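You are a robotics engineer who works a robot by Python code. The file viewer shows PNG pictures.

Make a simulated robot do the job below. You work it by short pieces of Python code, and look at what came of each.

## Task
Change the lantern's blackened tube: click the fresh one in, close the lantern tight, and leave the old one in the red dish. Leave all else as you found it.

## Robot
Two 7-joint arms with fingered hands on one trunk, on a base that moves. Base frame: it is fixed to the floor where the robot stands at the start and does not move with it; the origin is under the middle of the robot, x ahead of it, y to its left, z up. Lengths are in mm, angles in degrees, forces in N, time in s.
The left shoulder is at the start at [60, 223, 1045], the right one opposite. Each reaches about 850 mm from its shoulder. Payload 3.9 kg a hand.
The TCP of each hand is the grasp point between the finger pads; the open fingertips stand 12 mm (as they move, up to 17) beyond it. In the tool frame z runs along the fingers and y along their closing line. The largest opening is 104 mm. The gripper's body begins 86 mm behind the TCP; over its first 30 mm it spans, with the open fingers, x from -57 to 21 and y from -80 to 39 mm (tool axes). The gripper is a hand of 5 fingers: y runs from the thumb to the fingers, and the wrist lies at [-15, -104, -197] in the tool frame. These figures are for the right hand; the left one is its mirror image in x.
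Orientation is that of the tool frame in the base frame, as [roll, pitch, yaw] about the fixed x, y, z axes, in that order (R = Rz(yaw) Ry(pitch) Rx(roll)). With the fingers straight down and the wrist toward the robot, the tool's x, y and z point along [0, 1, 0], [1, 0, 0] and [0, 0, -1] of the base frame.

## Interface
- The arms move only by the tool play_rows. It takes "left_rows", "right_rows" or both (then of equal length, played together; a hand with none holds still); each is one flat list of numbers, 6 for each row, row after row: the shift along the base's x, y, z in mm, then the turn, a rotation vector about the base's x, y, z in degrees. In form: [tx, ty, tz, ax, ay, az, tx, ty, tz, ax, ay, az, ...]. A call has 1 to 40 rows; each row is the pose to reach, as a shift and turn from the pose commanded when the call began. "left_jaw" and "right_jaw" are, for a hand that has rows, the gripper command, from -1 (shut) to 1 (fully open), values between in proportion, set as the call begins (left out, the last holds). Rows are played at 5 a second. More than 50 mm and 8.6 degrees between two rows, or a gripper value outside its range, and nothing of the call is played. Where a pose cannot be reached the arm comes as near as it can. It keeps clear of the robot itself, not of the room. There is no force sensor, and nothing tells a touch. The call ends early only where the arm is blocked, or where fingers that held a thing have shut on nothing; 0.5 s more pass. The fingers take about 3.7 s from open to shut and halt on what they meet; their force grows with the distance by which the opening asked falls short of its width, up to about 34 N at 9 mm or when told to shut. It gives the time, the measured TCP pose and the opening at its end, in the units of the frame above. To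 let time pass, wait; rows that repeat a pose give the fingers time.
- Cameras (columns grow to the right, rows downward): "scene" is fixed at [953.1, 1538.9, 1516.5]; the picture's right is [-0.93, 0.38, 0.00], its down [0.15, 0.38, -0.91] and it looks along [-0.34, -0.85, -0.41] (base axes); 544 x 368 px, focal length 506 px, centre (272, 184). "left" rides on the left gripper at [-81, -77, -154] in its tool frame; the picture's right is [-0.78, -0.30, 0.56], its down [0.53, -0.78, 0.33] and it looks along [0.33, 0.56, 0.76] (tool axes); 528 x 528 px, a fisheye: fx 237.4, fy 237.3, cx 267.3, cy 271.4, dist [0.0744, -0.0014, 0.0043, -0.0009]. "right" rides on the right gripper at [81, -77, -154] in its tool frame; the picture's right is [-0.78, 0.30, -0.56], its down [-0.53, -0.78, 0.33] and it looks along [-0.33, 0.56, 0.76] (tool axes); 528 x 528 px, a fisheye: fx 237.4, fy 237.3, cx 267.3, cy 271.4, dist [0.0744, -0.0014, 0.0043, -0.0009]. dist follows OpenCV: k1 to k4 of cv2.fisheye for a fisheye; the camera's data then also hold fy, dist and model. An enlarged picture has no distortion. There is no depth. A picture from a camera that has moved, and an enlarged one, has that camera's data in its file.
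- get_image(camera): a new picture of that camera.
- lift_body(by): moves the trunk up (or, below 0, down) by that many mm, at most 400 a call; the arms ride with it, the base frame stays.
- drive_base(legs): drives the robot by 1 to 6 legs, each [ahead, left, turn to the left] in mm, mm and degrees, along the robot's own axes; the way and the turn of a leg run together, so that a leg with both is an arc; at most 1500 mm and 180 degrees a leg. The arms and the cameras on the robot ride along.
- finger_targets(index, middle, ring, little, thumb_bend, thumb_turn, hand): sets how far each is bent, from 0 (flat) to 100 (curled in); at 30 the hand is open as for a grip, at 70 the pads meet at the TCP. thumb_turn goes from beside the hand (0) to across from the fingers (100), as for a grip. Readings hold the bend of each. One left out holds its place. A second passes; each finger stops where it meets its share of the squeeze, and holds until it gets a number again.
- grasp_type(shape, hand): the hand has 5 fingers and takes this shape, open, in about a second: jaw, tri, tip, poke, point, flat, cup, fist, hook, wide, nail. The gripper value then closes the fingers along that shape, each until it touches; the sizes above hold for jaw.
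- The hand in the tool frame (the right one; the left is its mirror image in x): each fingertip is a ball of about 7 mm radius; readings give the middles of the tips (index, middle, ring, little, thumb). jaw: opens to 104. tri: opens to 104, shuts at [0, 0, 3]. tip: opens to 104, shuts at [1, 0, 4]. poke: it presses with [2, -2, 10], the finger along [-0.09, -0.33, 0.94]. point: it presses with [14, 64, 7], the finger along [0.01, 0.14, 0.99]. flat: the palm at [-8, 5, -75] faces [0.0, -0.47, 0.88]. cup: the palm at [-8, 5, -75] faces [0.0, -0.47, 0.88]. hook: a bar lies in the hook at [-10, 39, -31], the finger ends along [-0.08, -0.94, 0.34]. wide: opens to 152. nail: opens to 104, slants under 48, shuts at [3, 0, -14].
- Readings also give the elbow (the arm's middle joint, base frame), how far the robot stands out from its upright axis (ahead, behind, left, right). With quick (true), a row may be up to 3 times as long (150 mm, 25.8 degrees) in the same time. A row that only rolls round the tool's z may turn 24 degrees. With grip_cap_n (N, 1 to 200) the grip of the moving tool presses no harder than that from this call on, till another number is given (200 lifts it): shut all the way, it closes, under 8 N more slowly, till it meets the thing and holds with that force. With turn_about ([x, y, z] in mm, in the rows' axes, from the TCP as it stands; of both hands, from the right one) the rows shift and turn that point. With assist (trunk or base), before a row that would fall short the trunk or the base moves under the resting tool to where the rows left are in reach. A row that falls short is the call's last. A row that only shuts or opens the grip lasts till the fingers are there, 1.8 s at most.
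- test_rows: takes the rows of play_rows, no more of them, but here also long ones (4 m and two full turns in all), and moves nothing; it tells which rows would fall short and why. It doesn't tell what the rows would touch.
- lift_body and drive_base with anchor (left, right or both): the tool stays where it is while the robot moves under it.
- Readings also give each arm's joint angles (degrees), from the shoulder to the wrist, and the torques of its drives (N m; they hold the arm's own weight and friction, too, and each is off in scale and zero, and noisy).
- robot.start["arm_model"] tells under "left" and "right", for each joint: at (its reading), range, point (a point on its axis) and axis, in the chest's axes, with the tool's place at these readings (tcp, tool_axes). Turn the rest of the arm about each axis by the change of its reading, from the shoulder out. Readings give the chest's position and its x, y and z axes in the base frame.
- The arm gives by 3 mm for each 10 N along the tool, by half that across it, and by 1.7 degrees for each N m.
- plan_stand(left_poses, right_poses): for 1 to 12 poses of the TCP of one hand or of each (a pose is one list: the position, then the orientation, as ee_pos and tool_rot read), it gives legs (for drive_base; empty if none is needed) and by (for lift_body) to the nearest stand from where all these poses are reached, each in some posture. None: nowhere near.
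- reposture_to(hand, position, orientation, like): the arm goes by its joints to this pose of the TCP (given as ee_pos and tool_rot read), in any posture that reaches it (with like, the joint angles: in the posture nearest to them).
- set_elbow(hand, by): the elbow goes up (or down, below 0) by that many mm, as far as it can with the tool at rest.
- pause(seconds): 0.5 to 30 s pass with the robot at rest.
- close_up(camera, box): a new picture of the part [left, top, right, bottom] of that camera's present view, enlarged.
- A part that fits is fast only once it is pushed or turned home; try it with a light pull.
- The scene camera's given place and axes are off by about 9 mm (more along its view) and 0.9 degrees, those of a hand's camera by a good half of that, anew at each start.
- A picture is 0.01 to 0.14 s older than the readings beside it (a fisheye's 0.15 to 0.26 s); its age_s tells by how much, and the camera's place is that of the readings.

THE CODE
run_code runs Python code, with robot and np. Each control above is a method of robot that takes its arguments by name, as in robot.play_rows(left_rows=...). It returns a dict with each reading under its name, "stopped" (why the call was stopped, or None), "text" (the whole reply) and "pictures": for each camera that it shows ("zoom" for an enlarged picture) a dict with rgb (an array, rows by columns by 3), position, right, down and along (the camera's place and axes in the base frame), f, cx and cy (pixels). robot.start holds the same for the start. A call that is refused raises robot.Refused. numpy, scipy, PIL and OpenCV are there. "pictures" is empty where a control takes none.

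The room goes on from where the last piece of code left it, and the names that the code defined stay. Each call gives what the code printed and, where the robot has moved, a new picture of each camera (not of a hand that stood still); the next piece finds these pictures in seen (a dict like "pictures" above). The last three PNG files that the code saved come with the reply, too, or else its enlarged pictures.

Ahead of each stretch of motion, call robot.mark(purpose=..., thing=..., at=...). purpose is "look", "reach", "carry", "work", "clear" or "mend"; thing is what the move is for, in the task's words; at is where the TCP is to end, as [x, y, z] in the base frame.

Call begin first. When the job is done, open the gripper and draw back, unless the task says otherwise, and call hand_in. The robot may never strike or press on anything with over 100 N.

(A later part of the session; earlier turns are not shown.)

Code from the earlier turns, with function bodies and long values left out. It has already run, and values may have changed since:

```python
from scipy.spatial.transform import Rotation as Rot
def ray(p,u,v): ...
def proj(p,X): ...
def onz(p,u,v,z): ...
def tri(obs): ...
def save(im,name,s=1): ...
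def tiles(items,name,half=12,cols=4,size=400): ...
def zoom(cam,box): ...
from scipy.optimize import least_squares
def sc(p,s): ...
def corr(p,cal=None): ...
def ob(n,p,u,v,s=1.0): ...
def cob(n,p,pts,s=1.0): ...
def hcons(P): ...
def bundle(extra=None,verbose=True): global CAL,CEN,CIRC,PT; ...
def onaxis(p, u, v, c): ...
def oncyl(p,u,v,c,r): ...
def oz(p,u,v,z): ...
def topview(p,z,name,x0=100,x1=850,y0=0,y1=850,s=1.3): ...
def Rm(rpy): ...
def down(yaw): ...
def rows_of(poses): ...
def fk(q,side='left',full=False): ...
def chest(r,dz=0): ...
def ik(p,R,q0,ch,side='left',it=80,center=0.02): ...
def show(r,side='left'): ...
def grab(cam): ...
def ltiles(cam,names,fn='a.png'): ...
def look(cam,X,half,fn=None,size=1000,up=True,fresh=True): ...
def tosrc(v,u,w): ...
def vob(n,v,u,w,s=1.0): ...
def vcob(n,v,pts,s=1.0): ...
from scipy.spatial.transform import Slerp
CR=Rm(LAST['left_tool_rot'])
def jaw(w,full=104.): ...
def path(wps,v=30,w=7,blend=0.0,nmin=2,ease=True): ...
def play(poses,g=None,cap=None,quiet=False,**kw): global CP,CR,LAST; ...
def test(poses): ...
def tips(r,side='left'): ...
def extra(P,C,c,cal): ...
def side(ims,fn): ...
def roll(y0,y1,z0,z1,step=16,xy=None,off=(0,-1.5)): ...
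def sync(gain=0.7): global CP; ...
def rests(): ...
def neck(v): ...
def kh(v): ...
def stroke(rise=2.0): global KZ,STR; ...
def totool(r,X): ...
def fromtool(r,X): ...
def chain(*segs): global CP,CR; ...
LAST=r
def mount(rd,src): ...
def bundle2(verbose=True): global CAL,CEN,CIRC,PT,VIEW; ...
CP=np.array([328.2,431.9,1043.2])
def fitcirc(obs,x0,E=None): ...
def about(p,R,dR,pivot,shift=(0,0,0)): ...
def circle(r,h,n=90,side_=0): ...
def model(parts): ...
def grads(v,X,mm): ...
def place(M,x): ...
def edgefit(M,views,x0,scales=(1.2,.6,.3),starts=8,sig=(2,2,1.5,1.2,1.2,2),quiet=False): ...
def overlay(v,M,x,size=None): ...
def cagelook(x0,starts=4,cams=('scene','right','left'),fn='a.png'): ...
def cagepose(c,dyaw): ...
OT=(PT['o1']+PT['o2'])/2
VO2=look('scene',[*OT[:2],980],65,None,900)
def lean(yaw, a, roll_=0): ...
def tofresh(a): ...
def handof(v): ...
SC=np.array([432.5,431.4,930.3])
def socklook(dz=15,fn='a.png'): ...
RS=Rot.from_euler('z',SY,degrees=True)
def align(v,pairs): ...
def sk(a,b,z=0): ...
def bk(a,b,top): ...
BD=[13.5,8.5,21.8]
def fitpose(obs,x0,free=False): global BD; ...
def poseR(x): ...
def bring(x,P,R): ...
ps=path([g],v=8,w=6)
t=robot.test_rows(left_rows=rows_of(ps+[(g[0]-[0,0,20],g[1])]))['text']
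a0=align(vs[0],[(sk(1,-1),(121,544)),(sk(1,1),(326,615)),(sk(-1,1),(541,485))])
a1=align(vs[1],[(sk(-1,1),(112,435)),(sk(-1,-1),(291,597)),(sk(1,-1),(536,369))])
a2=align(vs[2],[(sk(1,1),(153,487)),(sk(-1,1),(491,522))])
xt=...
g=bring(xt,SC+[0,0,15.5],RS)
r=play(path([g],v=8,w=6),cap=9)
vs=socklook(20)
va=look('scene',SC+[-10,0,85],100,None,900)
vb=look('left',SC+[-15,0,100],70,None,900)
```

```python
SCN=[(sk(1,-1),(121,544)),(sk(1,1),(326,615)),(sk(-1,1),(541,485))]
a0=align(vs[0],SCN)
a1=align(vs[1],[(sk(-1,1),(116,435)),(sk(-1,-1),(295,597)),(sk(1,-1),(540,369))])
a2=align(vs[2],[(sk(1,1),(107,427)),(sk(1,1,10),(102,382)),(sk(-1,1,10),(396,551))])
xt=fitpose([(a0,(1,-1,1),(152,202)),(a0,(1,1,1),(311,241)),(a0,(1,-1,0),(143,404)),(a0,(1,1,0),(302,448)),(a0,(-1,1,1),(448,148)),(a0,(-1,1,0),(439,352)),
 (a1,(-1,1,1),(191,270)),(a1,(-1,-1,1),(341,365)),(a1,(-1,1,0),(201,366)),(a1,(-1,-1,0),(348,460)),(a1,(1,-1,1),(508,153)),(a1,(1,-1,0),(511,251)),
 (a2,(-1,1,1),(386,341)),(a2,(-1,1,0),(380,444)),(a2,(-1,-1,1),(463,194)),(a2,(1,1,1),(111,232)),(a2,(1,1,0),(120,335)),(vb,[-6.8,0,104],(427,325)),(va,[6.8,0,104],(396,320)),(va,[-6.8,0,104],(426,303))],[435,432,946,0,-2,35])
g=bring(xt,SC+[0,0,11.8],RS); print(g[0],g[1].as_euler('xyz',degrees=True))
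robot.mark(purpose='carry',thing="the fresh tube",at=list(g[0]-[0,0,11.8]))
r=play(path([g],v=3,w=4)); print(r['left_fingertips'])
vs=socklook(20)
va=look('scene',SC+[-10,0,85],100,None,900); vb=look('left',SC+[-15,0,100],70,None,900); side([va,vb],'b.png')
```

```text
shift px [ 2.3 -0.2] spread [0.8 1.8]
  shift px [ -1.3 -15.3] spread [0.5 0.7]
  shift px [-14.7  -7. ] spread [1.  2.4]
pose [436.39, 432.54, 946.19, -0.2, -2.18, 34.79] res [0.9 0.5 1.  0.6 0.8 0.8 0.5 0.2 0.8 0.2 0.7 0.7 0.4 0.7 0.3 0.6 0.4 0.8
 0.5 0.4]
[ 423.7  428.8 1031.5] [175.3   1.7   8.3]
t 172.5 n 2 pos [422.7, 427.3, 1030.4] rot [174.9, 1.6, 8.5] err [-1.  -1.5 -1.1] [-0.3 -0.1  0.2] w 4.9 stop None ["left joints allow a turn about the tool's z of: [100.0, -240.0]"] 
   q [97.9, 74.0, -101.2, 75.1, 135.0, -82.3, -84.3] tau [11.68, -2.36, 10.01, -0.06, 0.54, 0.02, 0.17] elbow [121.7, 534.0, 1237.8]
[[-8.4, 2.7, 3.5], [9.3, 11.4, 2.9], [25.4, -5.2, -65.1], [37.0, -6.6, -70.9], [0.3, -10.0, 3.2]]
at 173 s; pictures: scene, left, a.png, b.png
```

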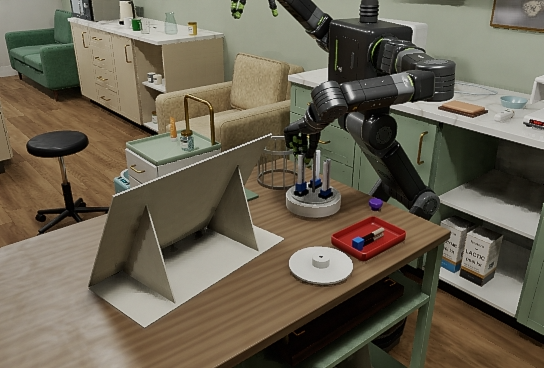

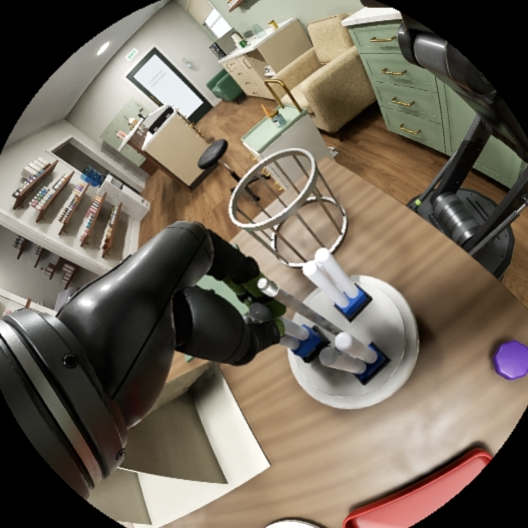

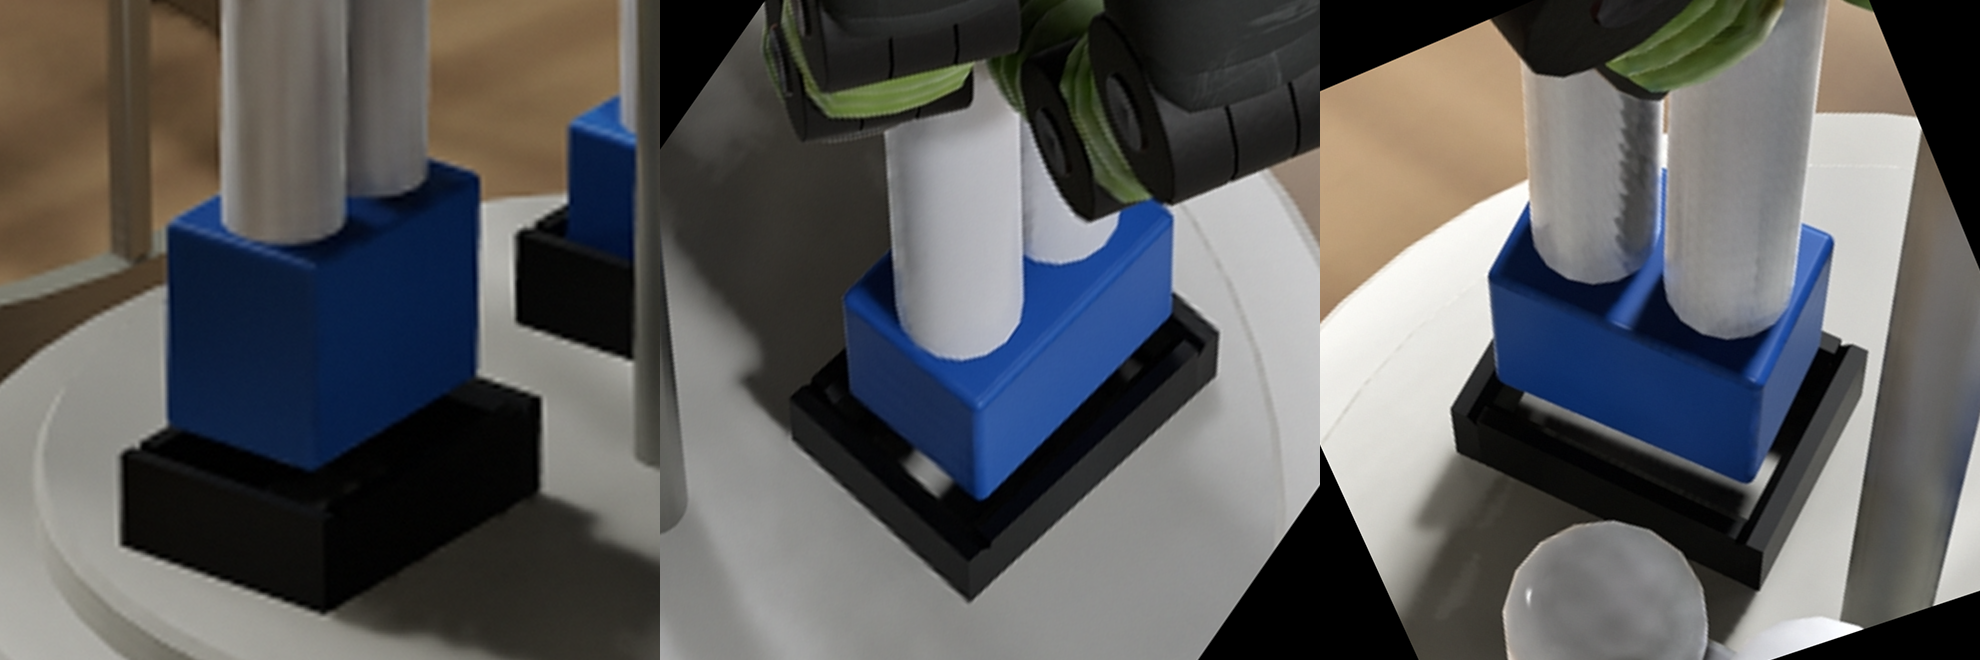

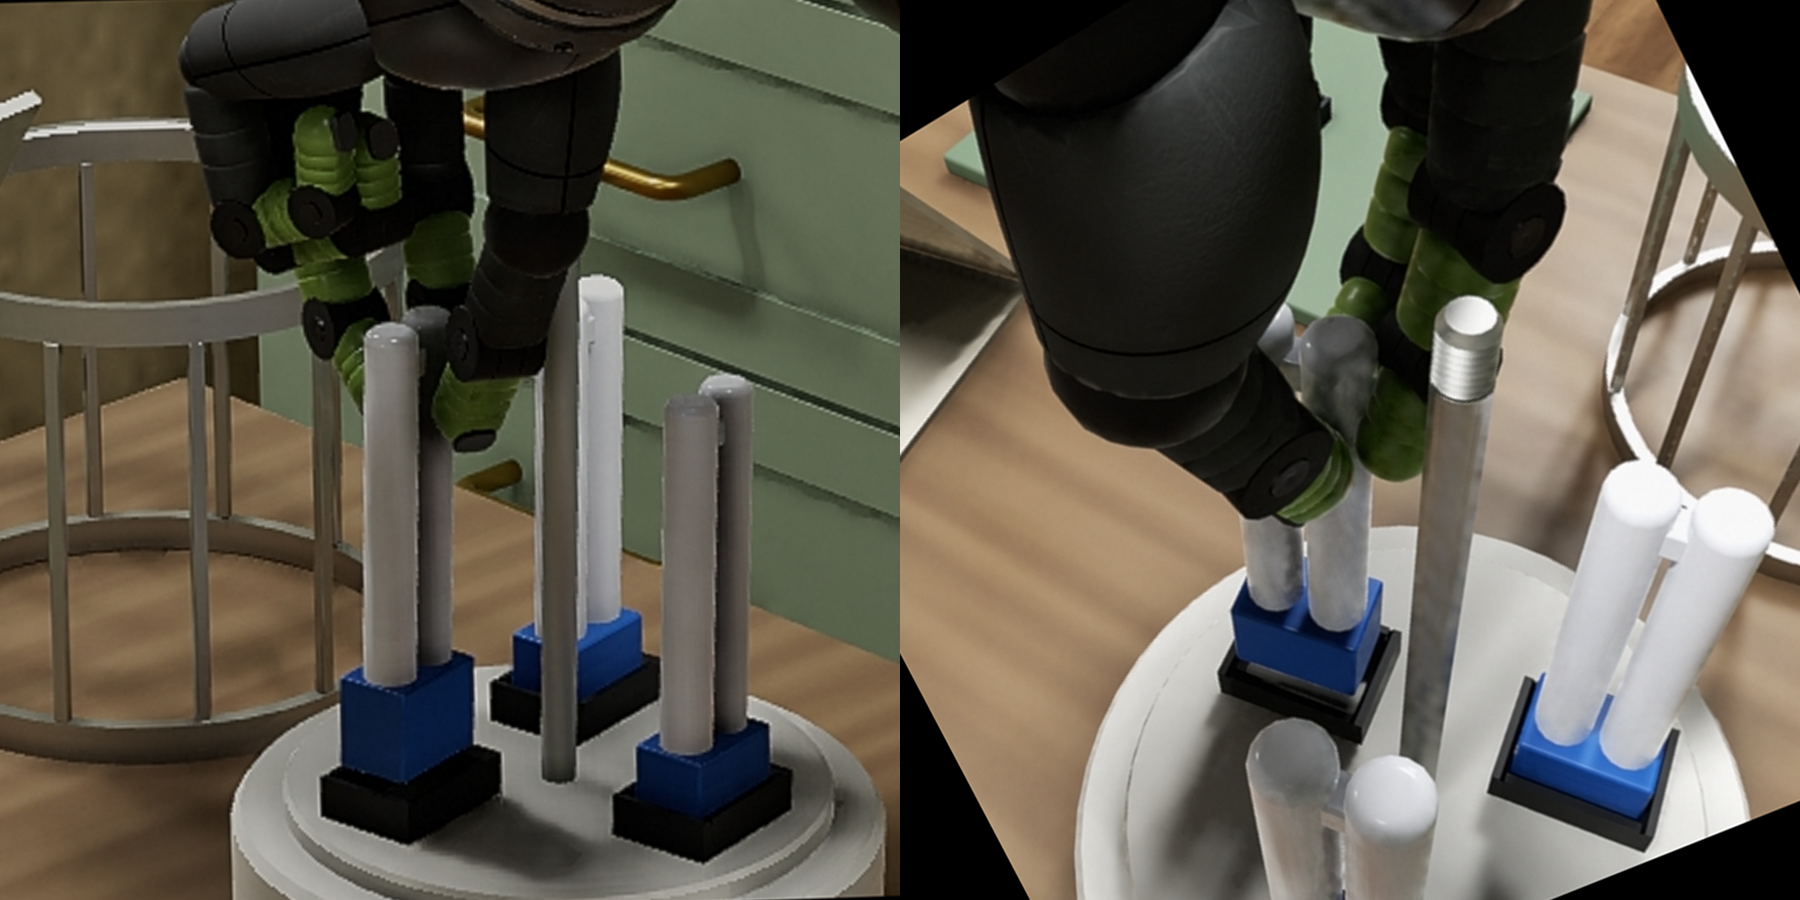

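```python
a0=align(vs[0],SCN)
a1=align(vs[1],[(sk(-1,1),(132,439)),(sk(-1,-1),(311,602)),(sk(1,-1),(557,374))])
a2=align(vs[2],[(sk(1,1),(137,453)),(sk(1,1,10),(131,409)),(sk(-1,1,10),(442,552)),(sk(-1,1),(439,591)),(sk(-1,-1,10),(548,352))])
xt=fitpose([(a0,(1,-1,1),(168,224)),(a0,(1,1,1),(317,266)),(a0,(1,-1,0),(166,425)),(a0,(1,1,0),(315,472)),(a0,(-1,1,1),(480,175)),(a0,(-1,1,0),(477,378)),
 (a1,(-1,1,1),(185,300)),(a1,(-1,-1,1),(319,405)),(a1,(-1,1,0),(189,395)),(a1,(-1,-1,0),(321,501)),(a1,(1,-1,1),(513,213)),(a1,(1,-1,0),(511,311)),
 (a2,(-1,1,1),(434,386)),(a2,(-1,1,0),(429,485)),(a2,(-1,-1,1),(515,237)),(a2,(1,1,1),(169,275)),(a2,(1,1,0),(180,379)),(vb,[-6.8,0,104],(438,349)),(va,[6.8,0,104],(390,333)),(va,[-6.8,0,104],(428,316))],[433,432,942,0,0,28])
xm=xt.copy(); xm[3:5]*=0.6
g1=bring(xm,SC+[0,0,10.3],RS); g2=bring(xm,SC+[0,0,0.0],RS)
r=play([g1]+[(g1[0]+(g2[0]-g1[0])*t,g1[1]) for t in (.15,.35,.6,.82,1)]); print(r['left_fingertips'])
vs=socklook(20)
OLDREF=VO2
va=look('scene',[*OT[:2],980],65,None,900); side([OLDREF,va],'b.png')
```

```text
shift px [ 2.3 -0.2] spread [0.8 1.8]
  shift px [ 15.6 -10.7] spread [0.8 0.1]
  shift px [9.6 2.1] spread [3.  2.2]
pose [433.24, 431.12, 942.33, 0.42, -0.89, 28.94] res [0.5 0.1 0.5 0.  0.  0.1 0.4 0.4 0.7 0.2 0.7 0.6 0.4 0.2 0.3 0.1 0.3 1.7
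 0.5 0.1]
t 174.8 n 6 pos [423.9, 429.0, 1019.5] rot [175.1, 2.0, 6.5] err [ 0.2 -0.7 -0. ] [ 0.  -0.2 -0.2] w 5.2 stop None ["left joints allow a turn about the tool's z of: [90.0, -240.0]"] 
   q [96.0, 72.6, -101.2, 73.1, 135.4, -83.1, -87.2] tau [10.67, -2.26, 8.54, -0.2, 0.3, 0.14, 0.14] elbow [128.5, 529.4, 1235.8]
[[-8.3, 4.4, 2.4], [9.3, 11.4, 2.9], [25.1, -3.9, -66.0], [37.0, -6.6, -70.9], [0.3, -10.0, 3.2]]
at 175 s; pictures: scene, left, a.png, b.png
```

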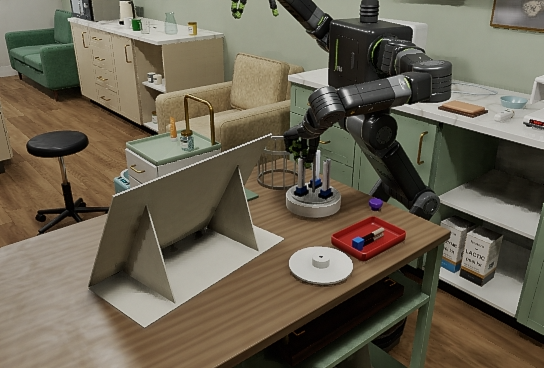

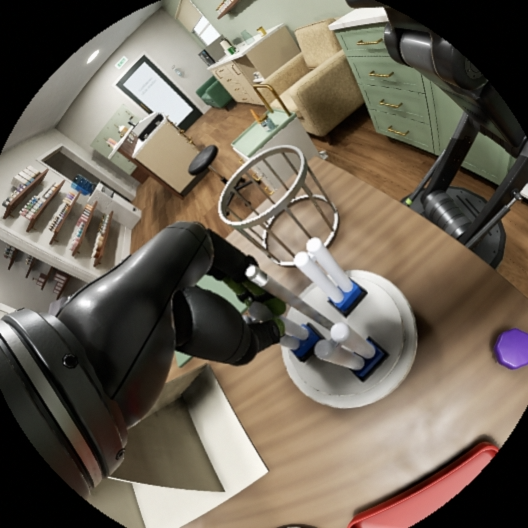

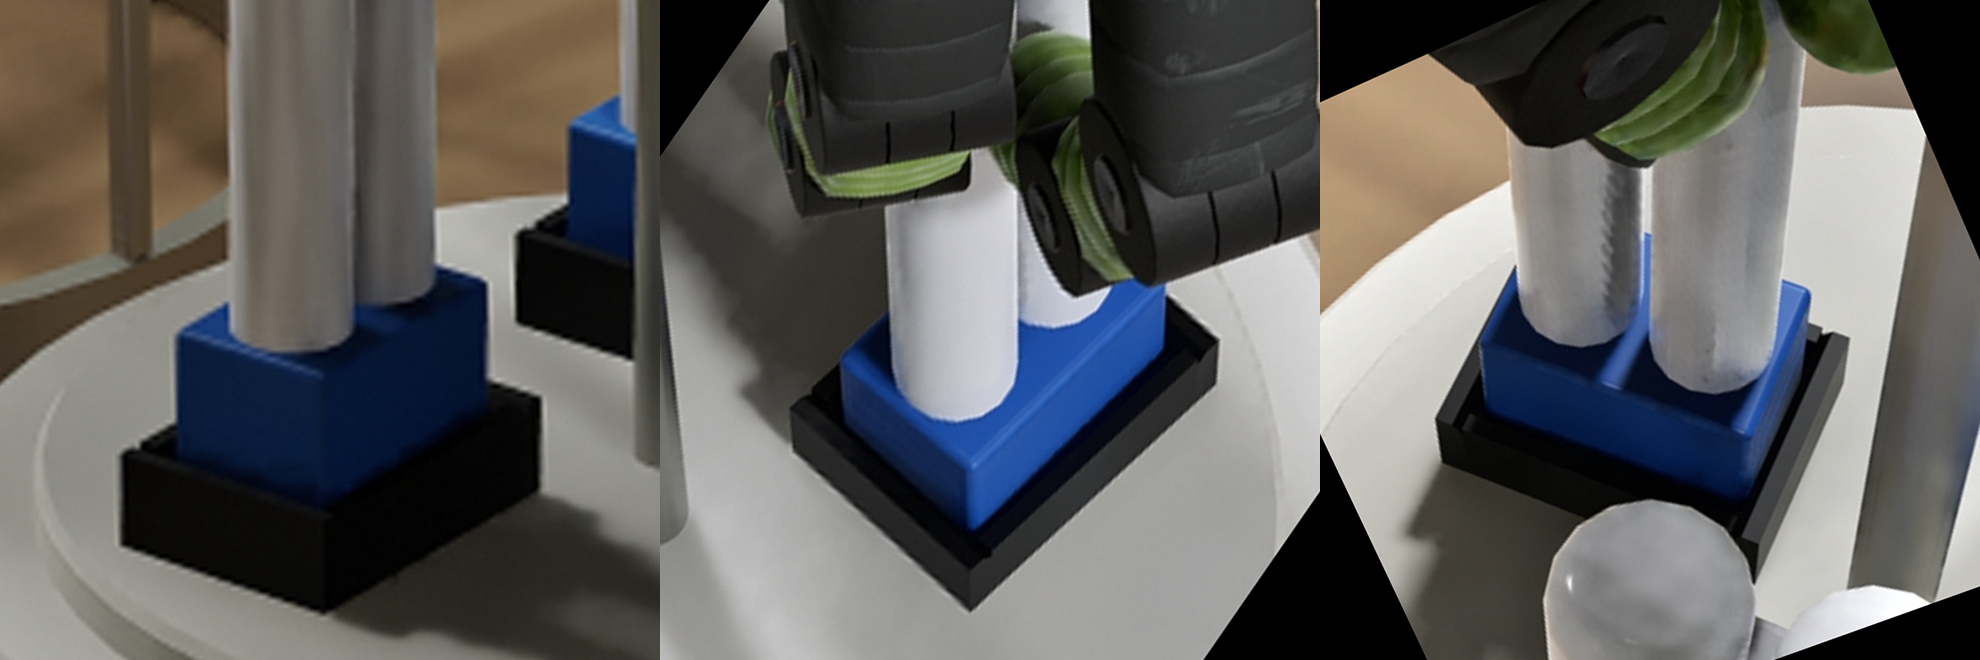

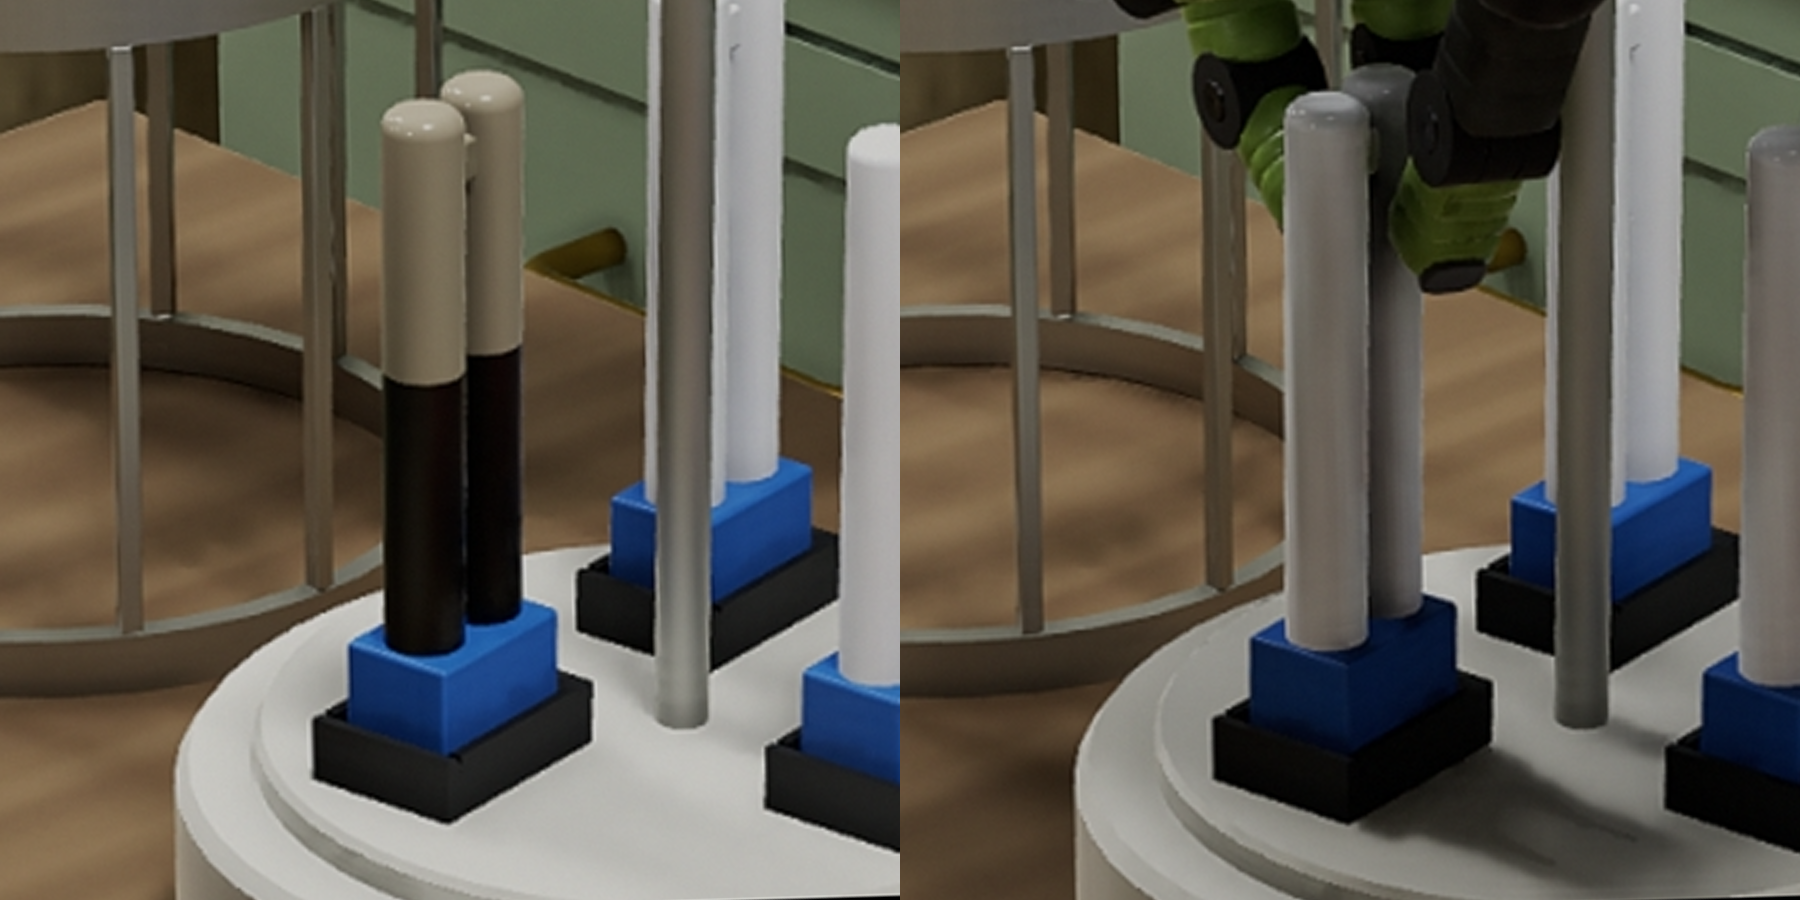

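```python
def tubeup(v,ref=OLDREF):
    # height of the blue block against the old tube's, by its left and right top edges
    def prof(im):
        a=im.astype(float); b=(a[...,2]-a[...,0])/(a.sum(2)+30); out=[]
        for x0,x1,y0,y1 in ((358,378,610,680),(530,550,575,640)):
            m=b[y0:y1,x0:x1].mean(1); th=(m[:5].mean()+m[-15:].mean())/2; i=np.argmax(m>th); out.append(y0+i-(m[i]-th)/(m[i]-m[i-1]))
        return np.array(out)
    return (prof(ref['rgb'])-prof(v['rgb']))/(900/130*np.cos(np.arcsin(-ref['along'][2])))
print('before',np.round(tubeup(va),2).tolist())
Z0=CP.copy()
robot.mark(purpose='work',thing="the fresh tube",at=list(CP-[0,0,4.5]))
r=play([(Z0-[0,0,d],CR) for d in (.8,1.8,2.8,3.8,4.5)],cap=17); print(r['left_fingertips'])
va=look('scene',[*OT[:2],980],65,None,900); side([OLDREF,va],'b.png'); print('pressed',np.round(tubeup(va),2).tolist())
```

```text
before [0.81, 0.72]
t 175.9 n 5 pos [423.8, 430.3, 1018.6] rot [175.1, 1.9, 6.7] err [0.1 0.6 3.6] [ 0.1 -0.3  0. ] w 5.8 stop None ["left joints allow a turn about the tool's z of: [90.0, -250.0]"] 
   q [95.7, 72.7, -101.1, 73.1, 135.3, -82.8, -87.4] tau [8.27, -2.0, 6.63, 0.47, 0.24, -0.28, 0.13] elbow [128.5, 529.4, 1235.8]
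[[-8.1, 2.7, 1.3], [9.5, 9.8, 3.0], [25.1, -3.9, -66.0], [37.0, -6.6, -70.9], [-0.1, -8.8, 1.8]]
pressed [-0.07, -0.06]
at 176 s; pictures: scene, b.png
```

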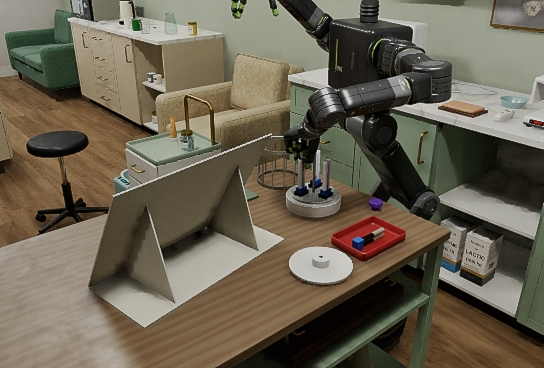

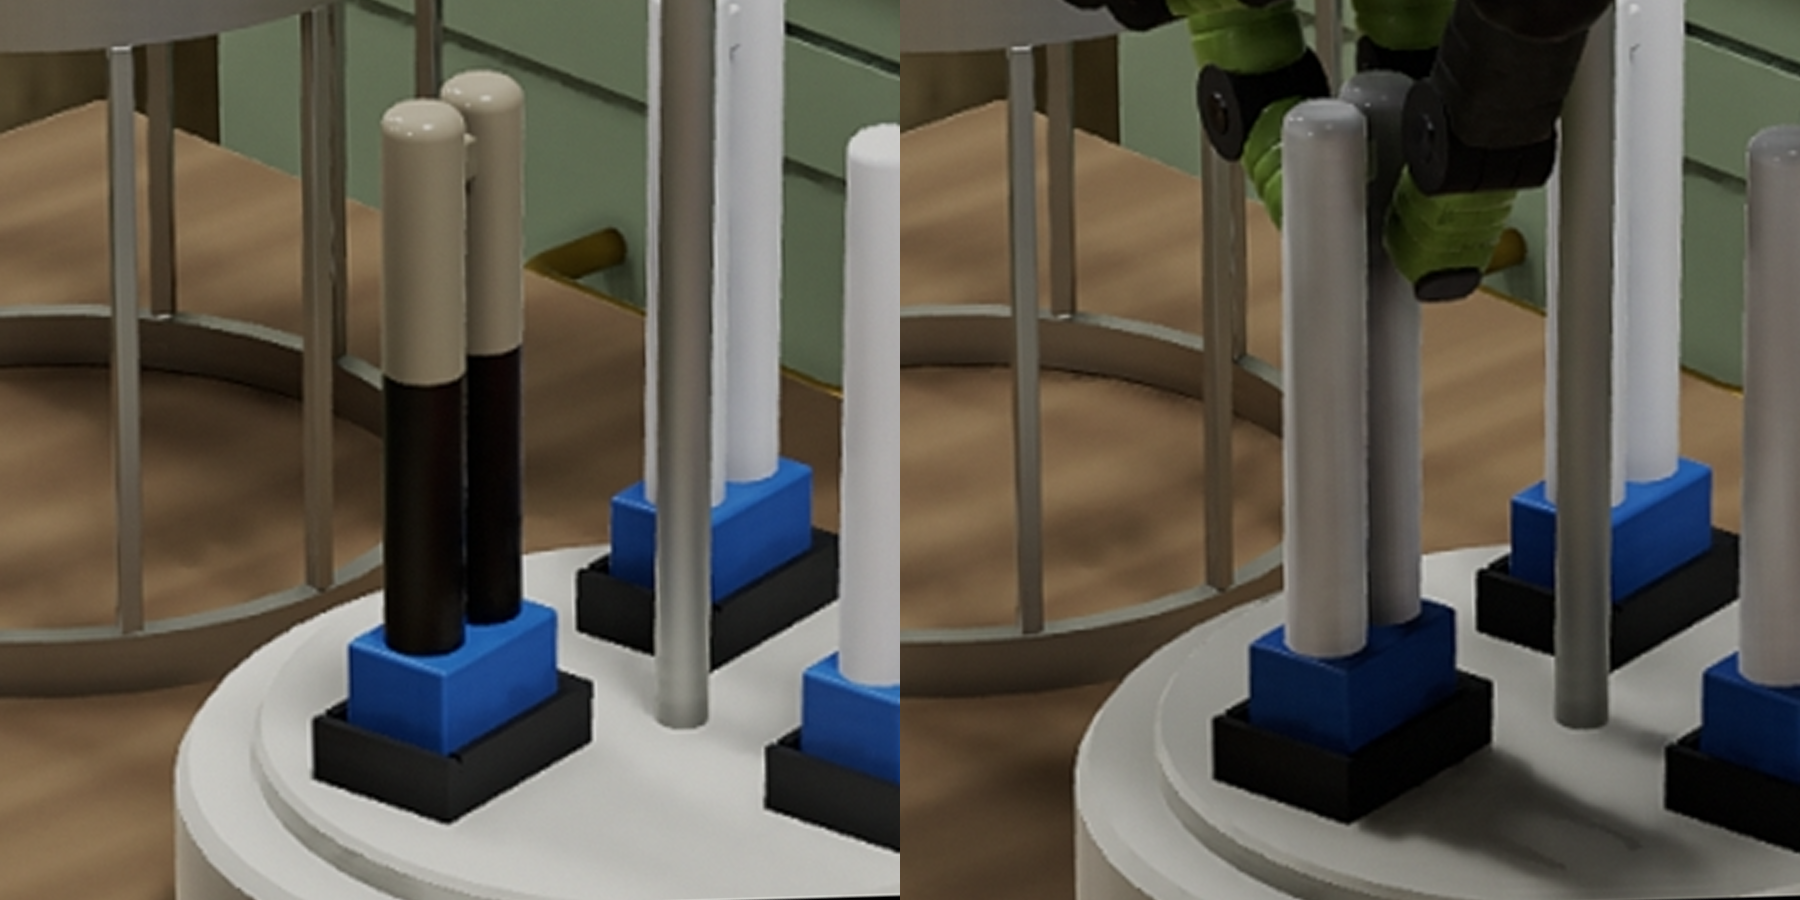

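```python
def jac_z(r):
    P,Rt,pts,axs=fk(r['left_joint angles'],'left',True); cR=np.array(r['chest axes']).T
    return (cR@np.cross(axs,P-pts).T)[2]/1000
print('Nm per N',np.round(jac_z(LAST),3).tolist())
r=play([(Z0-[0,0,d],CR) for d in (3,1.5,.5,0)],cap=12)
va=look('scene',[*OT[:2],980],65,None,900); print('up',np.round(tubeup(va),2).tolist(),r['left_fingertips'])
```

```text
Nm per N [0.41, -0.018, 0.331, -0.007, 0.122, -0.013, 0.011]
t 177.0 n 4 pos [423.3, 429.4, 1017.7] rot [175.2, 2.1, 6.6] err [-0.4 -0.3 -1.8] [ 0.1 -0.1 -0.1] w 4.6 stop None ["left joints allow a turn about the tool's z of: [90.0, -240.0]"] 
   q [95.8, 72.6, -100.9, 73.1, 135.2, -83.1, -87.1] tau [11.54, -1.33, 9.61, 1.0, 0.62, -0.7, 0.23] elbow [128.5, 529.4, 1235.8]
up [-0.09, -0.09] [[-8.1, 2.6, 3.3], [7.2, 10.7, 2.5], [25.1, -3.9, -66.0], [37.0, -6.6, -70.9], [-0.1, -8.8, 1.8]]
at 177 s; pictures: scene, 502_zoom.png
```

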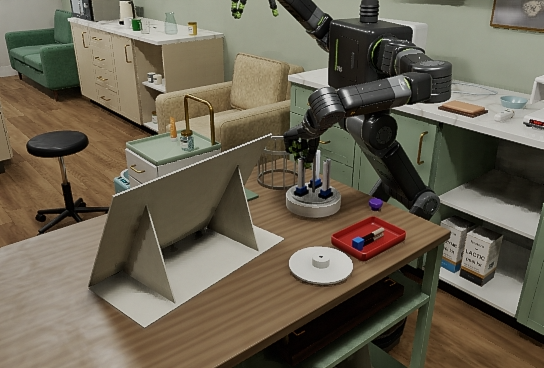

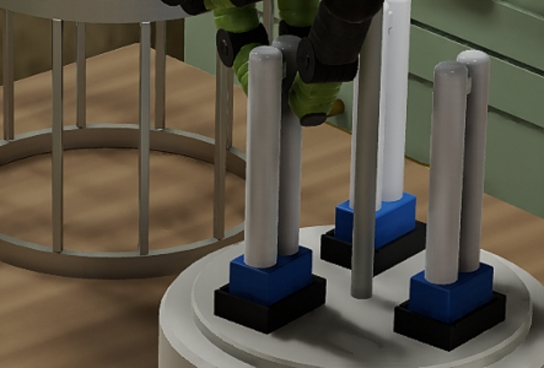

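```python
r=play([(Z0+[0,0,d],CR) for d in (.7,1.3)])
va=look('scene',[*OT[:2],980],65,None,900); print('up',np.round(tubeup(va),2).tolist(),r['left_fingertips']); side([OLDREF,va],'b.png')
```

```text
t 177.8 n 2 pos [423.4, 428.8, 1018.3] rot [175.1, 2.1, 6.5] err [-0.3 -0.9 -2.5] [ 0.  -0.1 -0.2] w 5.2 stop None ["left joints allow a turn about the tool's z of: [90.0, -240.0]"] 
   q [95.8, 72.7, -100.9, 73.3, 135.1, -83.2, -87.0] tau [12.73, -0.98, 10.5, 0.28, 0.84, -0.32, 0.18] elbow [128.5, 529.4, 1235.8]
up [-0.07, -0.07] [[-7.5, 5.2, 3.1], [10.2, 10.1, 3.0], [25.1, -3.9, -66.0], [37.0, -6.6, -70.9], [0.5, -9.6, 3.3]]
at 178 s; pictures: scene, b.png
```

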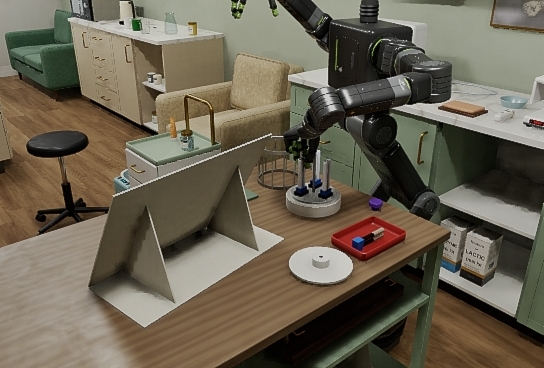

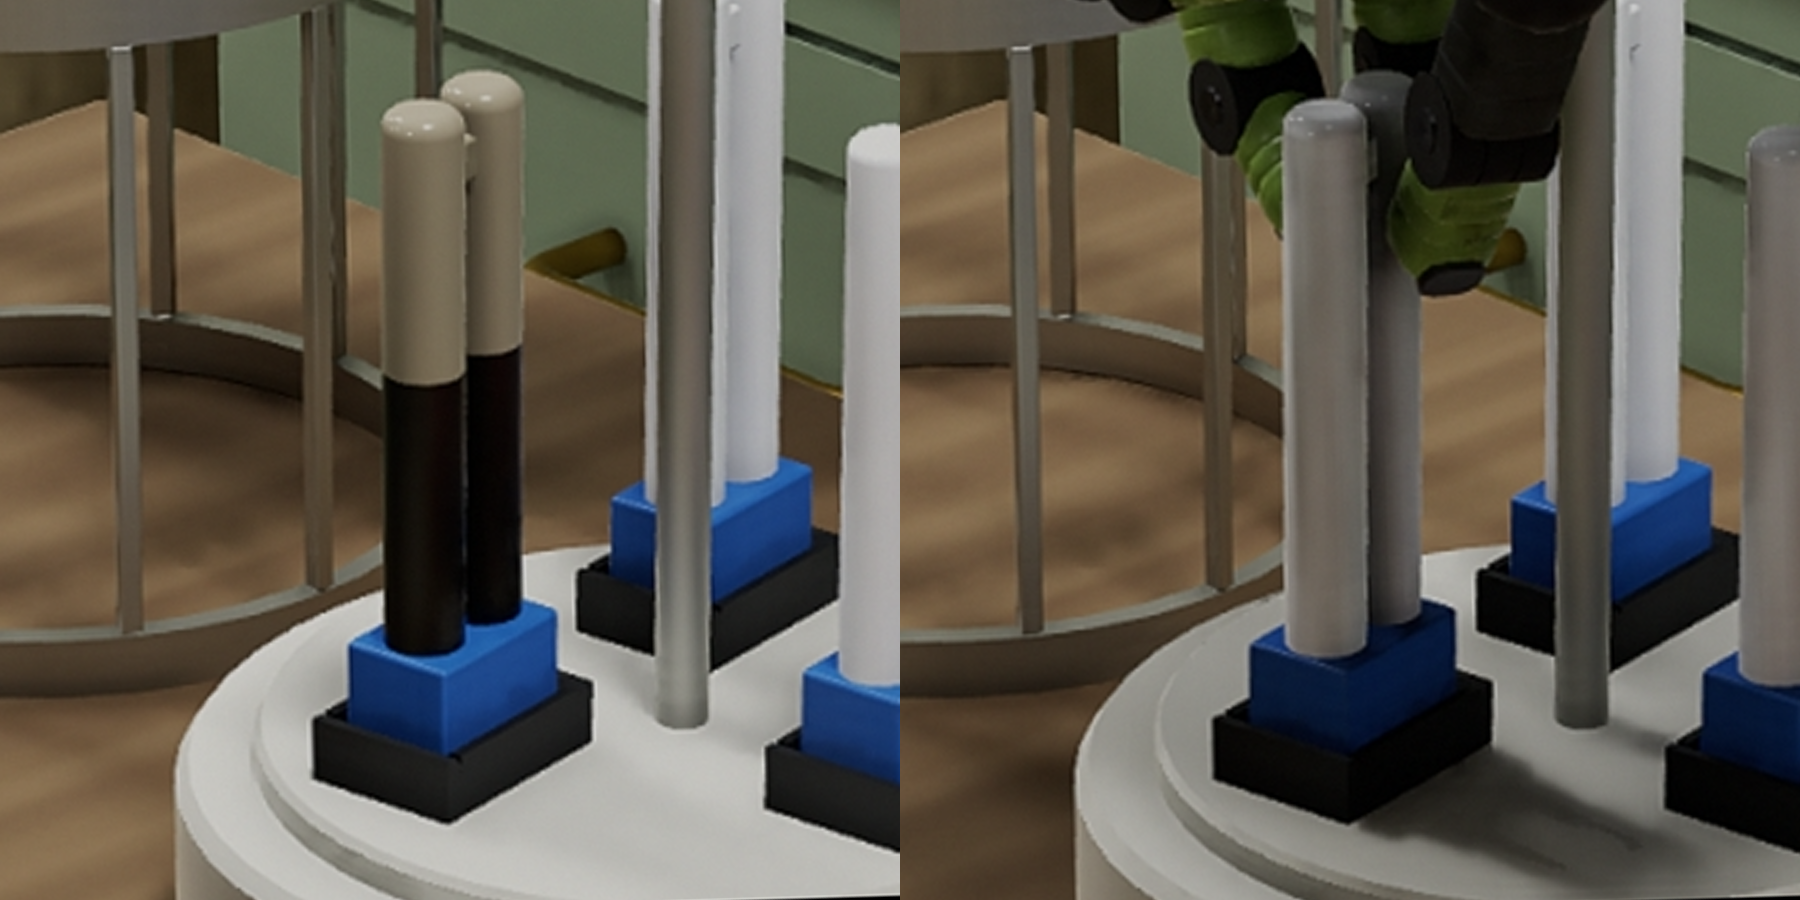

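```python
robot.mark(purpose='clear',thing="the fresh tube",at=[430,425,1095])
r=play([(Z0,CR)],g=jaw(24))
if r['left_width']<18: r=play([(Z0,CR)],g=jaw(24))
sync(0.7)
xe=cagelook([416.6,236.9,885.5,0,0],cams=('right','left'),fn='c.png')
CT=xe[:3]+Rot.from_rotvec([xe[3],xe[4],0],degrees=True).apply([0,0,116.3]); print('top ring centre',CT)
```

```text
t 178.6 n 1 pos [424.0, 430.3, 1018.8] rot [175.1, 2.1, 6.4] err [ 0.3  0.6 -0.7] [ 0.  -0.1 -0.3] w 9.0 stop None ["left joints allow a turn about the tool's z of: [90.0, -240.0]"] 
   q [95.6, 72.6, -100.8, 72.9, 135.2, -83.2, -87.3] tau [11.4, -1.97, 9.71, -0.28, 0.51, 0.07, 0.12] elbow [128.5, 529.4, 1235.8]
t 179.4 n 1 pos [424.2, 430.3, 1018.5] rot [175.0, 2.2, 6.5] err [ 0.5  0.6 -1. ] [-0.1 -0.  -0.2] w 26.0 stop None ["left joints allow a turn about the tool's z of: [90.0, -240.0]"] 
   q [95.6, 72.6, -100.8, 73.0, 135.2, -83.2, -87.3] tau [11.88, -2.06, 9.72, -0.14, 0.54, 0.06, 0.15] elbow [128.9, 529.9, 1235.9]
fit [416.73, 237.1, 885.03, 0.14, 0.13] score [np.float64(923.6), np.float64(923.6)]
top ring centre [ 417.   236.8 1001.3]
at 179 s; pictures: scene, left, c.png
```

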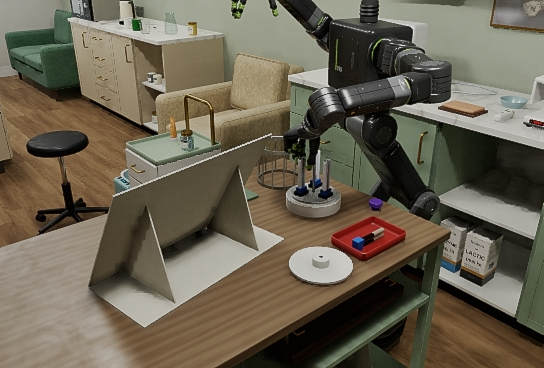

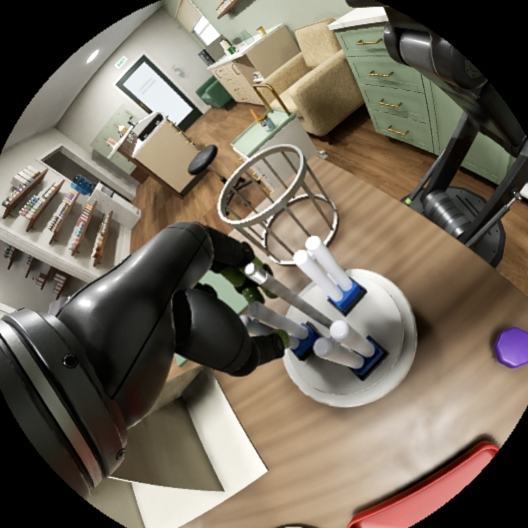

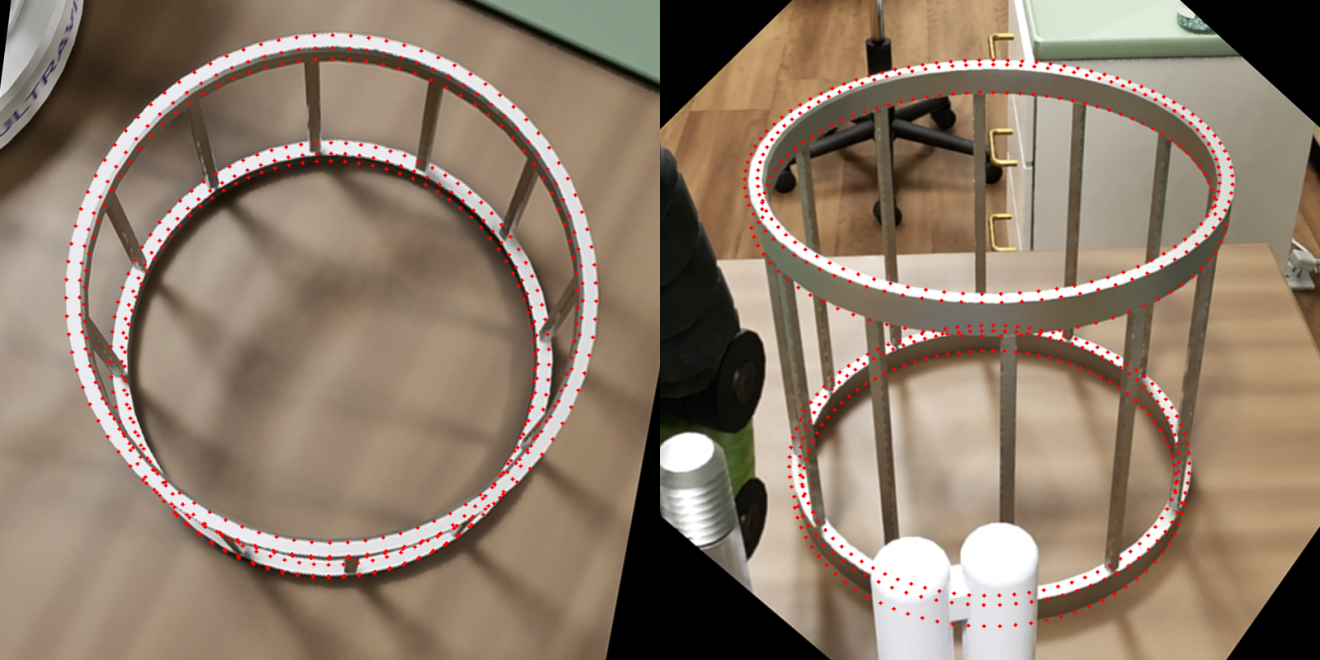

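```python
ang=140.5
RC2=Rot.from_euler('z',ang-180,degrees=True)*Rot.from_euler('y',-15,degrees=True)*down(90)
ringpt=np.array([416.9+66.9*np.cos(np.radians(ang)),237+66.9*np.sin(np.radians(ang)),1001.0]); CG2=ringpt-RC2.apply([0,-0.3,3.5]); print(CG2)
c0=CP.copy()
ps=path([(c0+[0,0,32],None),(c0+[8,-4,78],None),([402,325,1092],Slerp([0,1],Rot.concatenate([CR,RC2]))(0.65)),(CG2+[0,0,55],RC2),(CG2+[0,0,20],RC2)],v=26,w=7,blend=.5)
ps=ps[:-1]+[(CG2+[0,0,d],RC2) for d in (18,9,3,0)]
test(ps)
robot.mark(purpose='reach',thing="the lantern's cage",at=list(CG2))
r=play(ps,g=jaw(20)); ft=np.array(r['left_fingertips']); print(ft)
va=look('scene',ringpt,50,None,800); vl=look('left',ringpt,45,None,800); side([va,vl],'b.png')
print('scene desired',proj(va,CG2+RC2.apply(ft[[1,4]])),'hand by picture',handof(vl)[0])
vt=look('scene',[*OT[:2],980],65,None,900); print('tube up',np.round(tubeup(vt),2).tolist()); side([OLDREF,vt],'a.png')
```

```text
[ 364.8  279.9 1004.5]
every row is in reach
t 183.8 n 16 pos [365.7, 280.2, 1003.8] rot [164.9, 0.0, 50.5] err [ 0.9  0.3 -0.7] [-0.1 -0.1 -0. ] w 21.0 stop None ["left joints allow a turn about the tool's z of: [200.0, 0.0]"] 
   q [93.7, 94.2, -105.6, 131.0, 84.6, -28.8, -4.0] tau [6.04, -1.49, 9.32, 1.12, 0.03, 1.36, 0.16] elbow [11.6, 552.0, 1221.1]
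[[ -9.8  15.3   3.8]
 [  9.2  17.3   3.2]
 [ 24.9  -7.  -54.7]
 [ 36.4  -7.9 -61.7]
 [ -0.6 -17.7   3.2]]
scene desired [[250.  376.9]
 [532.2 441.8]] hand by picture [ 364.8  279.1 1004.7]
tube up [-0.13, 0.13]
at 184 s; pictures: scene, left, b.png, a.png
```

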